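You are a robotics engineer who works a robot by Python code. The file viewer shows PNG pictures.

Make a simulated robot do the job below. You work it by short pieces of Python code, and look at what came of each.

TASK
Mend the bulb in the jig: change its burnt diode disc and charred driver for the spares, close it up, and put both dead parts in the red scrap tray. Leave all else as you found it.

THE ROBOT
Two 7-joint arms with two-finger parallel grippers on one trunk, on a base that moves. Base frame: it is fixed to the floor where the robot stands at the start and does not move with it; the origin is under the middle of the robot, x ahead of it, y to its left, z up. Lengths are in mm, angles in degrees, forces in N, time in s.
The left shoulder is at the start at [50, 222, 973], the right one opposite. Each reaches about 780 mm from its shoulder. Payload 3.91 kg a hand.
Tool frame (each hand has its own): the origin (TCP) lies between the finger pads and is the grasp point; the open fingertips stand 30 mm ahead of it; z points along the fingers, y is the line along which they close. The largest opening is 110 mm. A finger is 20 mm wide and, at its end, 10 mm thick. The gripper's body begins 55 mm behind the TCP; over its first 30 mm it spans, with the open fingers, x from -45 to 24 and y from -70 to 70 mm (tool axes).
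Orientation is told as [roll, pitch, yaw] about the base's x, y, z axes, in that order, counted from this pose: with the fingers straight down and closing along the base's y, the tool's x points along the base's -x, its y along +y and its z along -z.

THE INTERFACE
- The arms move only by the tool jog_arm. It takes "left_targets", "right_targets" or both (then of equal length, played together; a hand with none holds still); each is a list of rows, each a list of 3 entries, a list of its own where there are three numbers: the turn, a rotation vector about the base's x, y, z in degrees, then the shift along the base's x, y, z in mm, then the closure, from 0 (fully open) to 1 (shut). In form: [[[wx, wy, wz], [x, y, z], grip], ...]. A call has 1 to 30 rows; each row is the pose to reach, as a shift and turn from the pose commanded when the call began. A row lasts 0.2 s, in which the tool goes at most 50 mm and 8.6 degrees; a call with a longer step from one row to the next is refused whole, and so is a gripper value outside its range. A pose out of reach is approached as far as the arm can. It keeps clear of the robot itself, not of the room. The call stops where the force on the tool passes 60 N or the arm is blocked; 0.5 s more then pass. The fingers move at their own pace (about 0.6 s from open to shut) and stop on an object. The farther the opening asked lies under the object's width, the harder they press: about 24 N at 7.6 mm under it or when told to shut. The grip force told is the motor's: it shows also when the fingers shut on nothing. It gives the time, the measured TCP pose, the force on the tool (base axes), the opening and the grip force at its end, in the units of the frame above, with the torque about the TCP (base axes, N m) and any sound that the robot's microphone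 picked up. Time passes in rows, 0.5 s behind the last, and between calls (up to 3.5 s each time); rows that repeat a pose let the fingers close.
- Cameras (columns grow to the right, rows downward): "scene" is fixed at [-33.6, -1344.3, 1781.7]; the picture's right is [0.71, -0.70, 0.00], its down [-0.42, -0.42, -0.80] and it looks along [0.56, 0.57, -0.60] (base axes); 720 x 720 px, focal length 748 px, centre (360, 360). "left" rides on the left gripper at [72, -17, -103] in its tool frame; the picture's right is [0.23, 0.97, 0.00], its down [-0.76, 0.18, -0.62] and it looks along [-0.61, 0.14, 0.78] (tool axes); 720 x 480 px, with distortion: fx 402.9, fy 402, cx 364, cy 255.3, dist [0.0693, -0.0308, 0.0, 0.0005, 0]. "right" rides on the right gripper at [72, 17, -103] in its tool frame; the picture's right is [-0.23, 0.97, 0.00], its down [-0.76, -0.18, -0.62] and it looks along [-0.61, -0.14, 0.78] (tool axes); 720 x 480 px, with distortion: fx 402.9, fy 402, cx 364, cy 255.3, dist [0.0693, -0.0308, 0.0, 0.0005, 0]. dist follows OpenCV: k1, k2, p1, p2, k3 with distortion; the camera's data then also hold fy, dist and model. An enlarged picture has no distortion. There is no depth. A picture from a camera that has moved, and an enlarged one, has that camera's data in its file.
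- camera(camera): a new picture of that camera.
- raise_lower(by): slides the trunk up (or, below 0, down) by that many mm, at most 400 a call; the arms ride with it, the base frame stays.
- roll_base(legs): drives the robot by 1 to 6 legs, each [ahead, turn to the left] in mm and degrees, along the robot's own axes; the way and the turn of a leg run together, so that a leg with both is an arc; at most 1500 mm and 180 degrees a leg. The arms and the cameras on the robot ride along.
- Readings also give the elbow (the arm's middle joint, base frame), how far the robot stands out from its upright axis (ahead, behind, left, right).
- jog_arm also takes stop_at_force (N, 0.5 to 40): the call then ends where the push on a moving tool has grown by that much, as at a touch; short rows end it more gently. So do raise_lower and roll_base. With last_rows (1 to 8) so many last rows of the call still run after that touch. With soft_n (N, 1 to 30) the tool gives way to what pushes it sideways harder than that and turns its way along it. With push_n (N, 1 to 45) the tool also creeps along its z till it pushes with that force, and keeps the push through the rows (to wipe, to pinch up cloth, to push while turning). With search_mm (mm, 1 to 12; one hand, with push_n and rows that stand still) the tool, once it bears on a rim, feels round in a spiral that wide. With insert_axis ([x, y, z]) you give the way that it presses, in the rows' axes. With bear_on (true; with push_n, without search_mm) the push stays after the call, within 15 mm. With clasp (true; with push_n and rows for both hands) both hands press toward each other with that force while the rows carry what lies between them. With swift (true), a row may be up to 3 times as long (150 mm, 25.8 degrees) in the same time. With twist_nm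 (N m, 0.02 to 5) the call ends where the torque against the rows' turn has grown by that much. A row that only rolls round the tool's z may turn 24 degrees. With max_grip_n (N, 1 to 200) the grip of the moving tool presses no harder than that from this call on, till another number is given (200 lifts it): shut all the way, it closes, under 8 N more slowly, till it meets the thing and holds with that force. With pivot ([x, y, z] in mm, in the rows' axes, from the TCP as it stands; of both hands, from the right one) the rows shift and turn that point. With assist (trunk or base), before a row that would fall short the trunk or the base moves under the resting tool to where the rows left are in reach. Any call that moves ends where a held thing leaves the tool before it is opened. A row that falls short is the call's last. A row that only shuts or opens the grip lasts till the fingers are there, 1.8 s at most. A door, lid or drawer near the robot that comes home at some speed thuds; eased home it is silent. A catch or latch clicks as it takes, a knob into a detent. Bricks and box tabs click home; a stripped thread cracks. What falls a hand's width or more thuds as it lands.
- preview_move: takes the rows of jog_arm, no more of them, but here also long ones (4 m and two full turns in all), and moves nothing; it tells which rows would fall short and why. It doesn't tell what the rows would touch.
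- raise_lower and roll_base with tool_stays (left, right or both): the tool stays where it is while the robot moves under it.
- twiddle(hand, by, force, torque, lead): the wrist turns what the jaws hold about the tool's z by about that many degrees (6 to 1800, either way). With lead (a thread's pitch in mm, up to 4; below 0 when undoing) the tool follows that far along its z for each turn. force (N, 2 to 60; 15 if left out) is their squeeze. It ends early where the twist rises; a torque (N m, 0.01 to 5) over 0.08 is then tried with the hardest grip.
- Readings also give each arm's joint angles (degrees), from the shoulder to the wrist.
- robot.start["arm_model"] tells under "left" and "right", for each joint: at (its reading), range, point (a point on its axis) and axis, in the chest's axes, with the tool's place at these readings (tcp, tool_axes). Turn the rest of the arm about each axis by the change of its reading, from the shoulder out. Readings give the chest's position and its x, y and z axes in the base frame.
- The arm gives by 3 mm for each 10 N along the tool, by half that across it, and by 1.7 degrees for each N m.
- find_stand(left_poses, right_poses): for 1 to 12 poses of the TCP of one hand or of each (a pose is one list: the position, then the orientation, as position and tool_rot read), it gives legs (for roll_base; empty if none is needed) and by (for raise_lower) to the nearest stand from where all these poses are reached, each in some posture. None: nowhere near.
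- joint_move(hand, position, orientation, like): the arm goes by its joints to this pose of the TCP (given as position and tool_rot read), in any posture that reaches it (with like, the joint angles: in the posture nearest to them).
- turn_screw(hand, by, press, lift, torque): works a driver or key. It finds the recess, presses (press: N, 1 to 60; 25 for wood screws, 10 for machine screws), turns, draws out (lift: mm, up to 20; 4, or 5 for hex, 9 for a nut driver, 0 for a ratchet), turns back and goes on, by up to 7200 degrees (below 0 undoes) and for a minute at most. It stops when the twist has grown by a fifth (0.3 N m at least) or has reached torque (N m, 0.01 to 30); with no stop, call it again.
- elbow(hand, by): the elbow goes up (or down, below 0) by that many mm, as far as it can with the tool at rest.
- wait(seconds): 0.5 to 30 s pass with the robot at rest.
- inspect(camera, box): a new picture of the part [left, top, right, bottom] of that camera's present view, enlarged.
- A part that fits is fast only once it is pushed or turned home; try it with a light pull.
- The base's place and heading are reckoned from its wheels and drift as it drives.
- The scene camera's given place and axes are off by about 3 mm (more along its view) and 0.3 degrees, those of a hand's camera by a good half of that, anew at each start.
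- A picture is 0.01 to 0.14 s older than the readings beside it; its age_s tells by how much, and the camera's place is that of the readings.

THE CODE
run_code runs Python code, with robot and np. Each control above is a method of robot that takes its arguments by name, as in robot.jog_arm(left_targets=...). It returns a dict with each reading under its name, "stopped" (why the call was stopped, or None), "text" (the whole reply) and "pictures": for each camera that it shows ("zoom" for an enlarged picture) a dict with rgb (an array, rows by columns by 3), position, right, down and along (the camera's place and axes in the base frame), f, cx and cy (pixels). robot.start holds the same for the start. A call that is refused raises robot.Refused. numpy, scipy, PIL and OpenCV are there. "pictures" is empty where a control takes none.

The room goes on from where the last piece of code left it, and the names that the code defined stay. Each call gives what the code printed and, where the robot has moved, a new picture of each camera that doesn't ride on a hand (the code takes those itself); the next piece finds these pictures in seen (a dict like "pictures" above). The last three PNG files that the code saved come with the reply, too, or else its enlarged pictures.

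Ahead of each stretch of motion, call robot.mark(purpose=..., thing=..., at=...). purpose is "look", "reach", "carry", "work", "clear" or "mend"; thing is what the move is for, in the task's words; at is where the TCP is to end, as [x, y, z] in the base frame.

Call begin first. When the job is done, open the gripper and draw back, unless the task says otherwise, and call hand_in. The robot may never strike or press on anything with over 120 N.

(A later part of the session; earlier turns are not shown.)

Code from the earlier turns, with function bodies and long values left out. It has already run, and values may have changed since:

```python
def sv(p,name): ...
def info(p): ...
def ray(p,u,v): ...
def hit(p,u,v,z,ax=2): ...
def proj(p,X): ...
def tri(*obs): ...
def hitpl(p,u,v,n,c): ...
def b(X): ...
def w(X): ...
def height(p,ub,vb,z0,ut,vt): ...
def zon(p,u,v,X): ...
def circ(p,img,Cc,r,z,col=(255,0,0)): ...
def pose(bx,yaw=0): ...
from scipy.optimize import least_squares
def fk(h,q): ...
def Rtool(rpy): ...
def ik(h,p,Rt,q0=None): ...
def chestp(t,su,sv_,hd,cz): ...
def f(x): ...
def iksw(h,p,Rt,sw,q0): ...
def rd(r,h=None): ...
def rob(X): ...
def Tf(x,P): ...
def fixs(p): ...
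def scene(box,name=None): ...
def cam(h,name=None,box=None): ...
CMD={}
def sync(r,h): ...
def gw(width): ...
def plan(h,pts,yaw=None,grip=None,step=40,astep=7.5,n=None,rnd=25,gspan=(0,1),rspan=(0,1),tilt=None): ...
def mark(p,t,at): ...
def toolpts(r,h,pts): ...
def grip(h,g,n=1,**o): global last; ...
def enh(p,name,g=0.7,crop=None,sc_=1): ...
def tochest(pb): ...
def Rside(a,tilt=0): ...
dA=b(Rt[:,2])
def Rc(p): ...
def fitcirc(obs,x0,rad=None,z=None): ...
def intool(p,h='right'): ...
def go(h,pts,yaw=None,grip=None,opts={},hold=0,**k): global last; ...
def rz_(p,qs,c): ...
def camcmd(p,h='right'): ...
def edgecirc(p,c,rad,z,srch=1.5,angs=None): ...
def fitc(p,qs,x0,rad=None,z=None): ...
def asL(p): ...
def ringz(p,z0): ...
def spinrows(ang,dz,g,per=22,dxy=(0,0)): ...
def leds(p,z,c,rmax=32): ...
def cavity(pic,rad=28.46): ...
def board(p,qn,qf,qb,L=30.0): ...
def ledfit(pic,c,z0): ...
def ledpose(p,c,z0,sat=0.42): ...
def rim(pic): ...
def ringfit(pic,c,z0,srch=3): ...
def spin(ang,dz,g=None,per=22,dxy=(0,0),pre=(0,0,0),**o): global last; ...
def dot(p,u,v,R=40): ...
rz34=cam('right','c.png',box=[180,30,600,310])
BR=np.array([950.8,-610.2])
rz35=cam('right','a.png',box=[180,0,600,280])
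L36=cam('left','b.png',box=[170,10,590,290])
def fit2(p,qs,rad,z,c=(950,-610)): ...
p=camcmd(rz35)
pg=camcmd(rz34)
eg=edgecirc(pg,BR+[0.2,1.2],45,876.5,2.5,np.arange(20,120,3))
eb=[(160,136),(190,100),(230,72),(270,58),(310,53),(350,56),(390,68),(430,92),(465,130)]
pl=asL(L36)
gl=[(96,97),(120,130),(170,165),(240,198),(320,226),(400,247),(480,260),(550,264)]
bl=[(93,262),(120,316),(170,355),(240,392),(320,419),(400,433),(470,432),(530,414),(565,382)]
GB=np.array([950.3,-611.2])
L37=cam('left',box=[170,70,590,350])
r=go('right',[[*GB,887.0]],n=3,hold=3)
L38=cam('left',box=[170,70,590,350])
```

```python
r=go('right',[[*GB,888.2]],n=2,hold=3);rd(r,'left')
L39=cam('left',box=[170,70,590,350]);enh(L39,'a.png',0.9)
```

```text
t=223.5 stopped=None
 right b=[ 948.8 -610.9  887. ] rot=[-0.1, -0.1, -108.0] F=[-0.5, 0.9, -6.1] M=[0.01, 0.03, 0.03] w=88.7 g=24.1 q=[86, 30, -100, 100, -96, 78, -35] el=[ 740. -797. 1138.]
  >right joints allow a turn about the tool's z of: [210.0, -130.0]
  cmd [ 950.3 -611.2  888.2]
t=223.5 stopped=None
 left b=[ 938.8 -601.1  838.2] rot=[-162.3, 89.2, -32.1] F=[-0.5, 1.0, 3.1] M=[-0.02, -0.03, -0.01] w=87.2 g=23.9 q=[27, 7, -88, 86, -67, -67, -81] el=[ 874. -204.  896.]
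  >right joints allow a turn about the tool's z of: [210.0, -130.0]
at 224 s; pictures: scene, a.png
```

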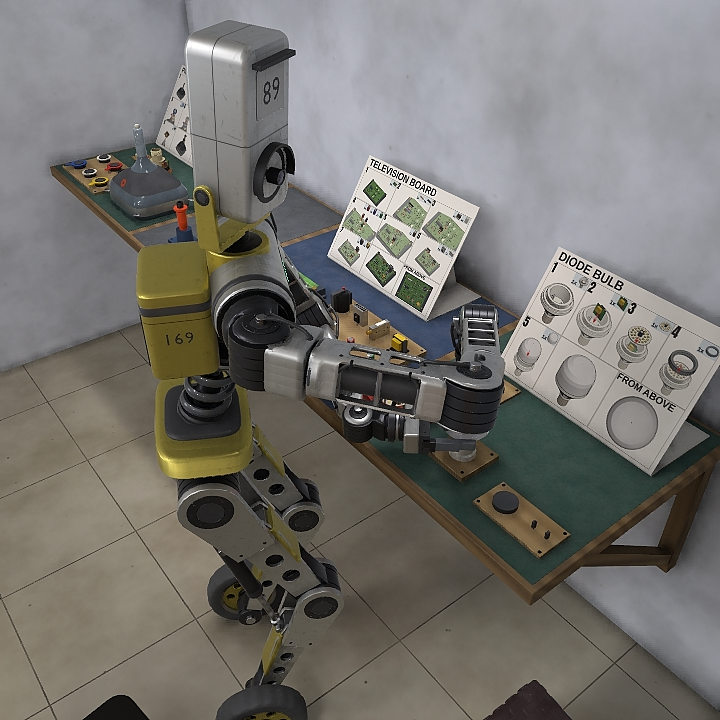

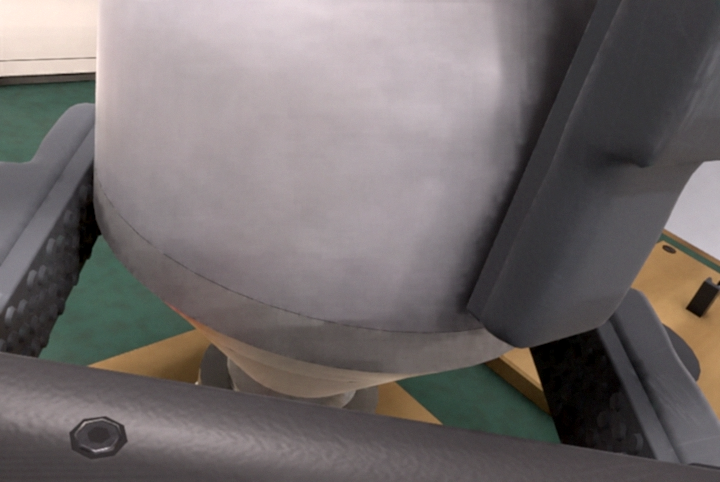

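```python
r=go('right',[[*GB,884]],n=3)
mark('clear','mended bulb',[905,-660,1120])
r=robot.jog_arm(left_targets=[[[0,0,0],[0,0,0],0]],right_targets=[[[0,0,0],[0,0,0],0]]);rd(r)
sync(r,'left');CMD['left']['g']=0.;CMD['right']['g']=0.
cl=b(CMD['left']['p'])
rl,c1=plan('left',[cl-dA*85,cl-dA*90+[0,0,45]],n=11,rnd=22)
rr,c2=plan('right',[[*GB,990],[905,-660,1120]],n=11,rnd=40)
t=robot.preview_move(left_targets=rl,right_targets=rr)['text'];print(t)
assert 'every row' in t
r=robot.jog_arm(left_targets=rl,right_targets=rr);rd(r)
```

```text
t=224.3 stopped=None
 right b=[ 949.4 -610.1  885.1] rot=[-0.1, 0.0, -107.9] F=[0.8, 1.9, 0.9] M=[0.05, 0.07, 0.01] w=88.7 g=24.1 q=[86, 30, -100, 100, -96, 78, -35] el=[ 740. -797. 1138.]
  >right joints allow a turn about the tool's z of: [210.0, -130.0]
  cmd [ 950.3 -611.2  884. ]
t=224.9 stopped=None
 left b=[ 939.5 -601.1  838. ] rot=[-151.1, 89.4, -20.8] F=[-0.1, 0.7, -0.1] M=[0.01, 0.02, 0.01] w=109.9 g=0.0 q=[27, 7, -88, 86, -67, -67, -80] el=[ 874. -204.  896.]
 right b=[ 948.5 -611.7  884.3] rot=[-0.1, 0.0, -107.9] F=[-1.2, 0.1, -0.2] M=[0.02, -0.01, 0.0] w=109.9 g=0.0 q=[85, 30, -101, 100, -96, 78, -35] el=[ 738. -797. 1136.]
  >left joints allow a turn about the tool's z of: [130.0, -250.0]
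  >right joints allow a turn about the tool's z of: [210.0, -130.0]
every row is in reach
t=227.4 stopped=None
 left b=[ 869.7 -543.4  883.6] rot=[-151.0, 89.4, -20.8] F=[-0.7, 0.1, 0.6] M=[0.04, -0.02, -0.02] w=109.9 g=0.1 q=[20, 14, -92, 107, -70, -76, -93] el=[ 856. -161.  882.]
 right b=[ 905.3 -659.2 1120.4] rot=[0.0, 0.0, -107.8] F=[0.2, -0.6, 0.1] M=[0.0, -0.03, -0.02] w=109.9 g=0.2 q=[109, 41, -85, 104, -72, 103, -40] el=[ 681. -823. 1240.]
  >left joints allow a turn about the tool's z of: [110.0, -60.0]
  >right joints allow a turn about the tool's z of: [220.0, -130.0]
at 227 s; pictures: scene
```

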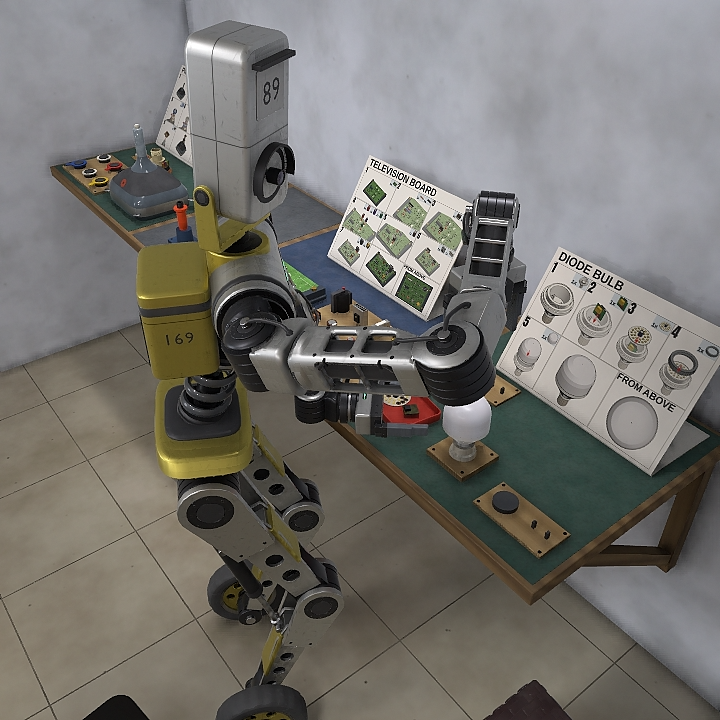

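```python
f1=scene([405,370,525,490],'a.png');f2=scene([340,345,460,465],'b.png');f3=cam('left','c.png')
```

```text
at 227 s; pictures: a.png, b.png, c.png
```

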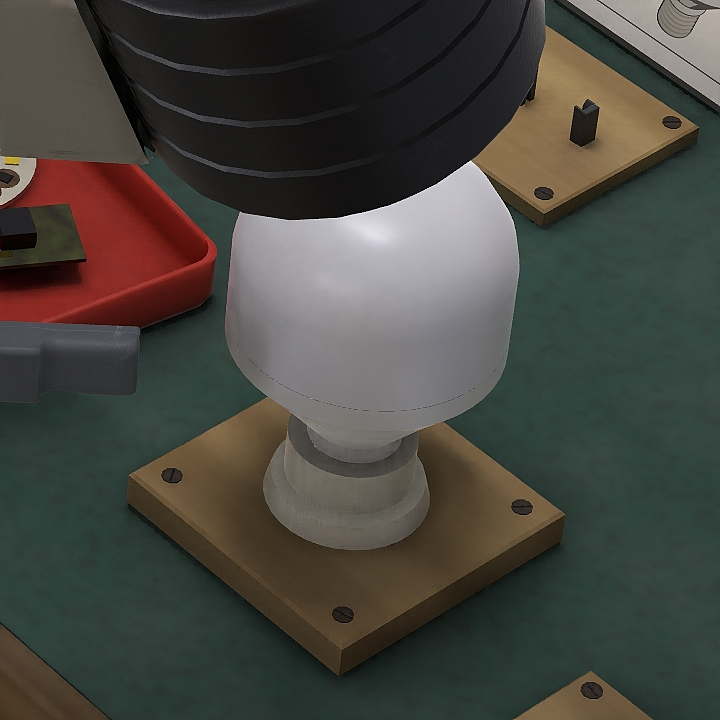

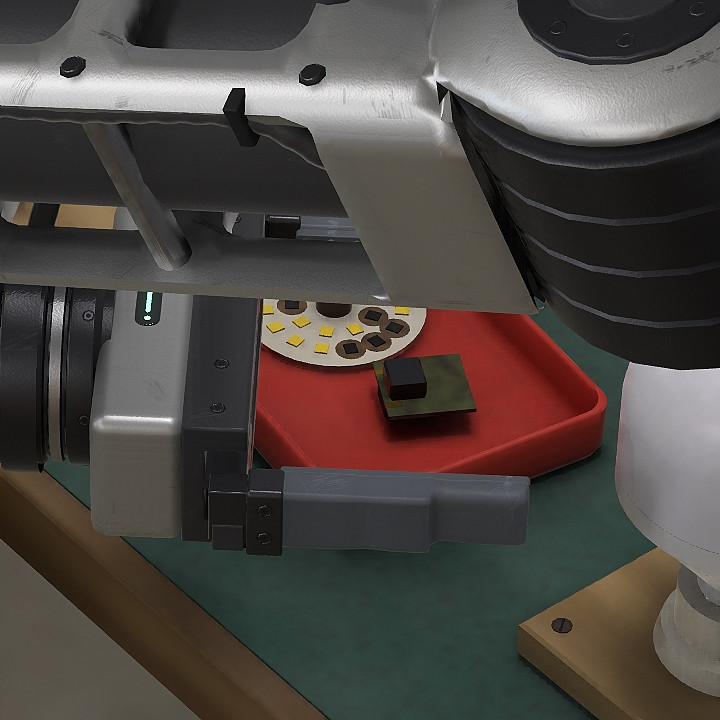

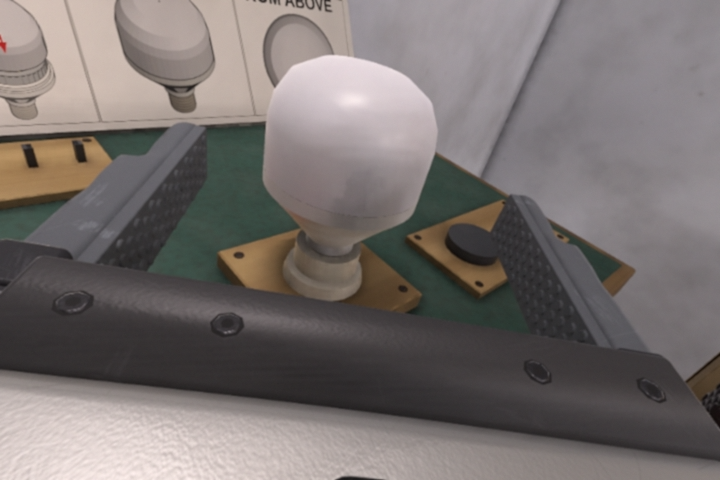

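```python
CMD['left']=c1;CMD['right']=c2
tg=b(c1['p'])+[-8,12,115]
rows,_=plan('left',[tg],step=35);t=robot.preview_move(left_targets=rows)['text'];print(t)
assert 'every row' in t
mark('clear','mended bulb',tg)
r=go('left',[tg],step=35)
f4=scene([350,340,590,580],'a.png')
```

```text
left hand would fall short: row 4, 5 (row 4: the arm would meet the robot's body; short by 19.0 mm and 0.0 degrees; the last pose is in reach with the trunk moved by -50.0 mm; with assist the robot looks for a place from which the rows are in reach)
Traceback (most recent call last):
  File "code99", line 4, in <module>
    assert 'every row' in t
           ^^^^^^^^^^^^^^^^
AssertionError
at 227 s; pictures: scene
```

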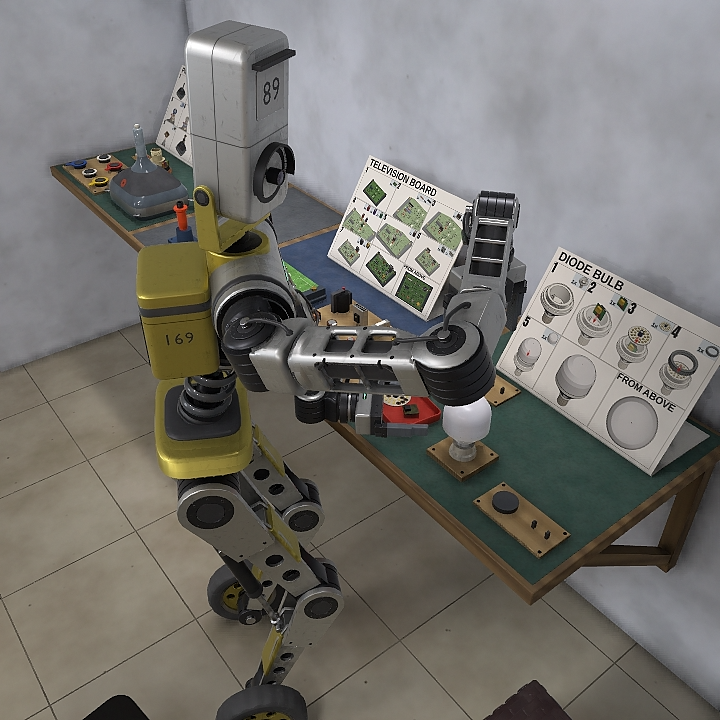

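```python
tg=b(c1['p'])+[55,110,95]
rows,_=plan('left',[tg],step=35);t=robot.preview_move(left_targets=rows)['text'];print(t)
if 'every row' in t:
    mark('clear','mended bulb',tg)
    r=go('left',[tg],step=35)
f4=scene([350,340,590,580],'a.png')
```

```text
every row is in reach
t=229.2 stopped=None
 left b=[ 924.8 -433.7  978. ] rot=[-151.3, 89.3, -21.2] F=[-0.1, 0.1, 0.1] M=[0.0, -0.03, 0.02] w=109.9 g=0.0 q=[24, 39, -87, 140, -61, -76, -101] el=[908. -50. 934.]
  >left joints allow a turn about the tool's z of: [100.0, -130.0]
  cmd [ 925.53 -433.26  978.  ]
at 229 s; pictures: scene, a.png
```

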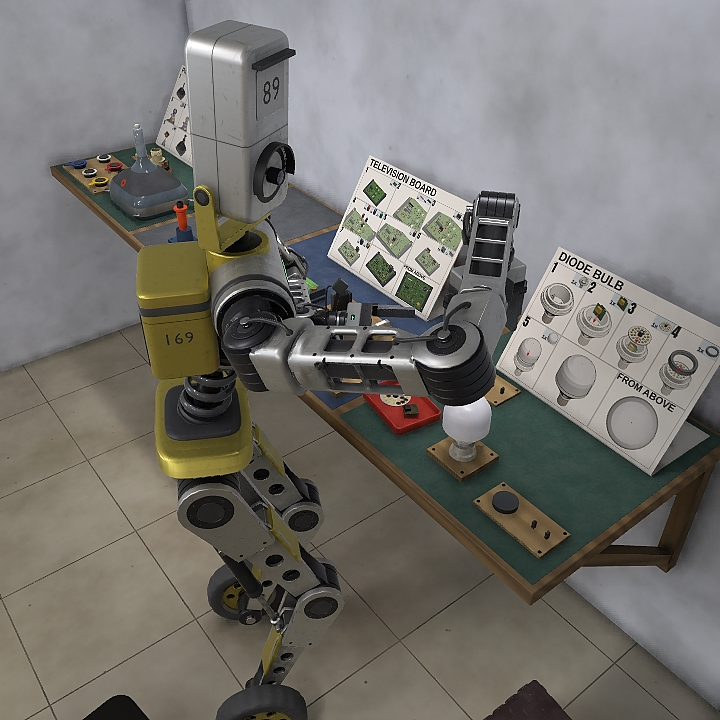

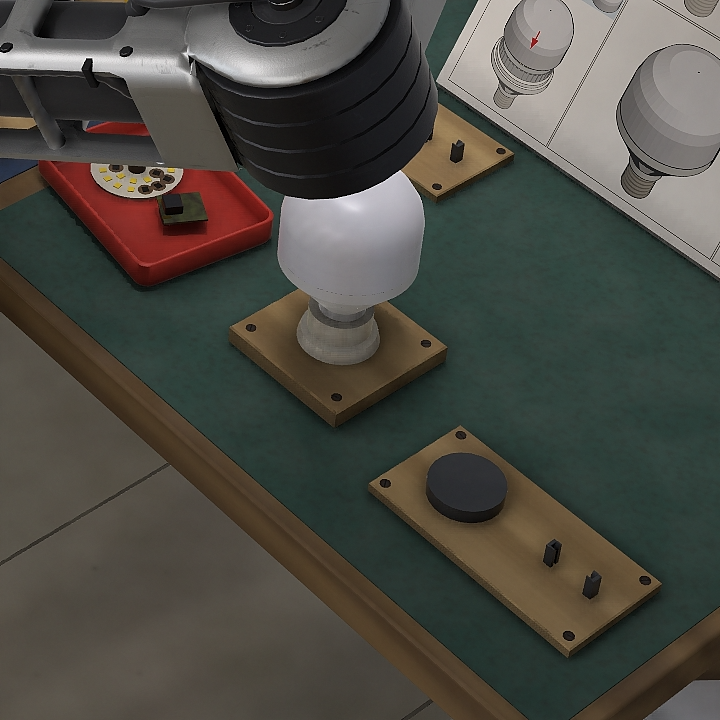

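Request:
hand_in()

```text
Handed in.
```

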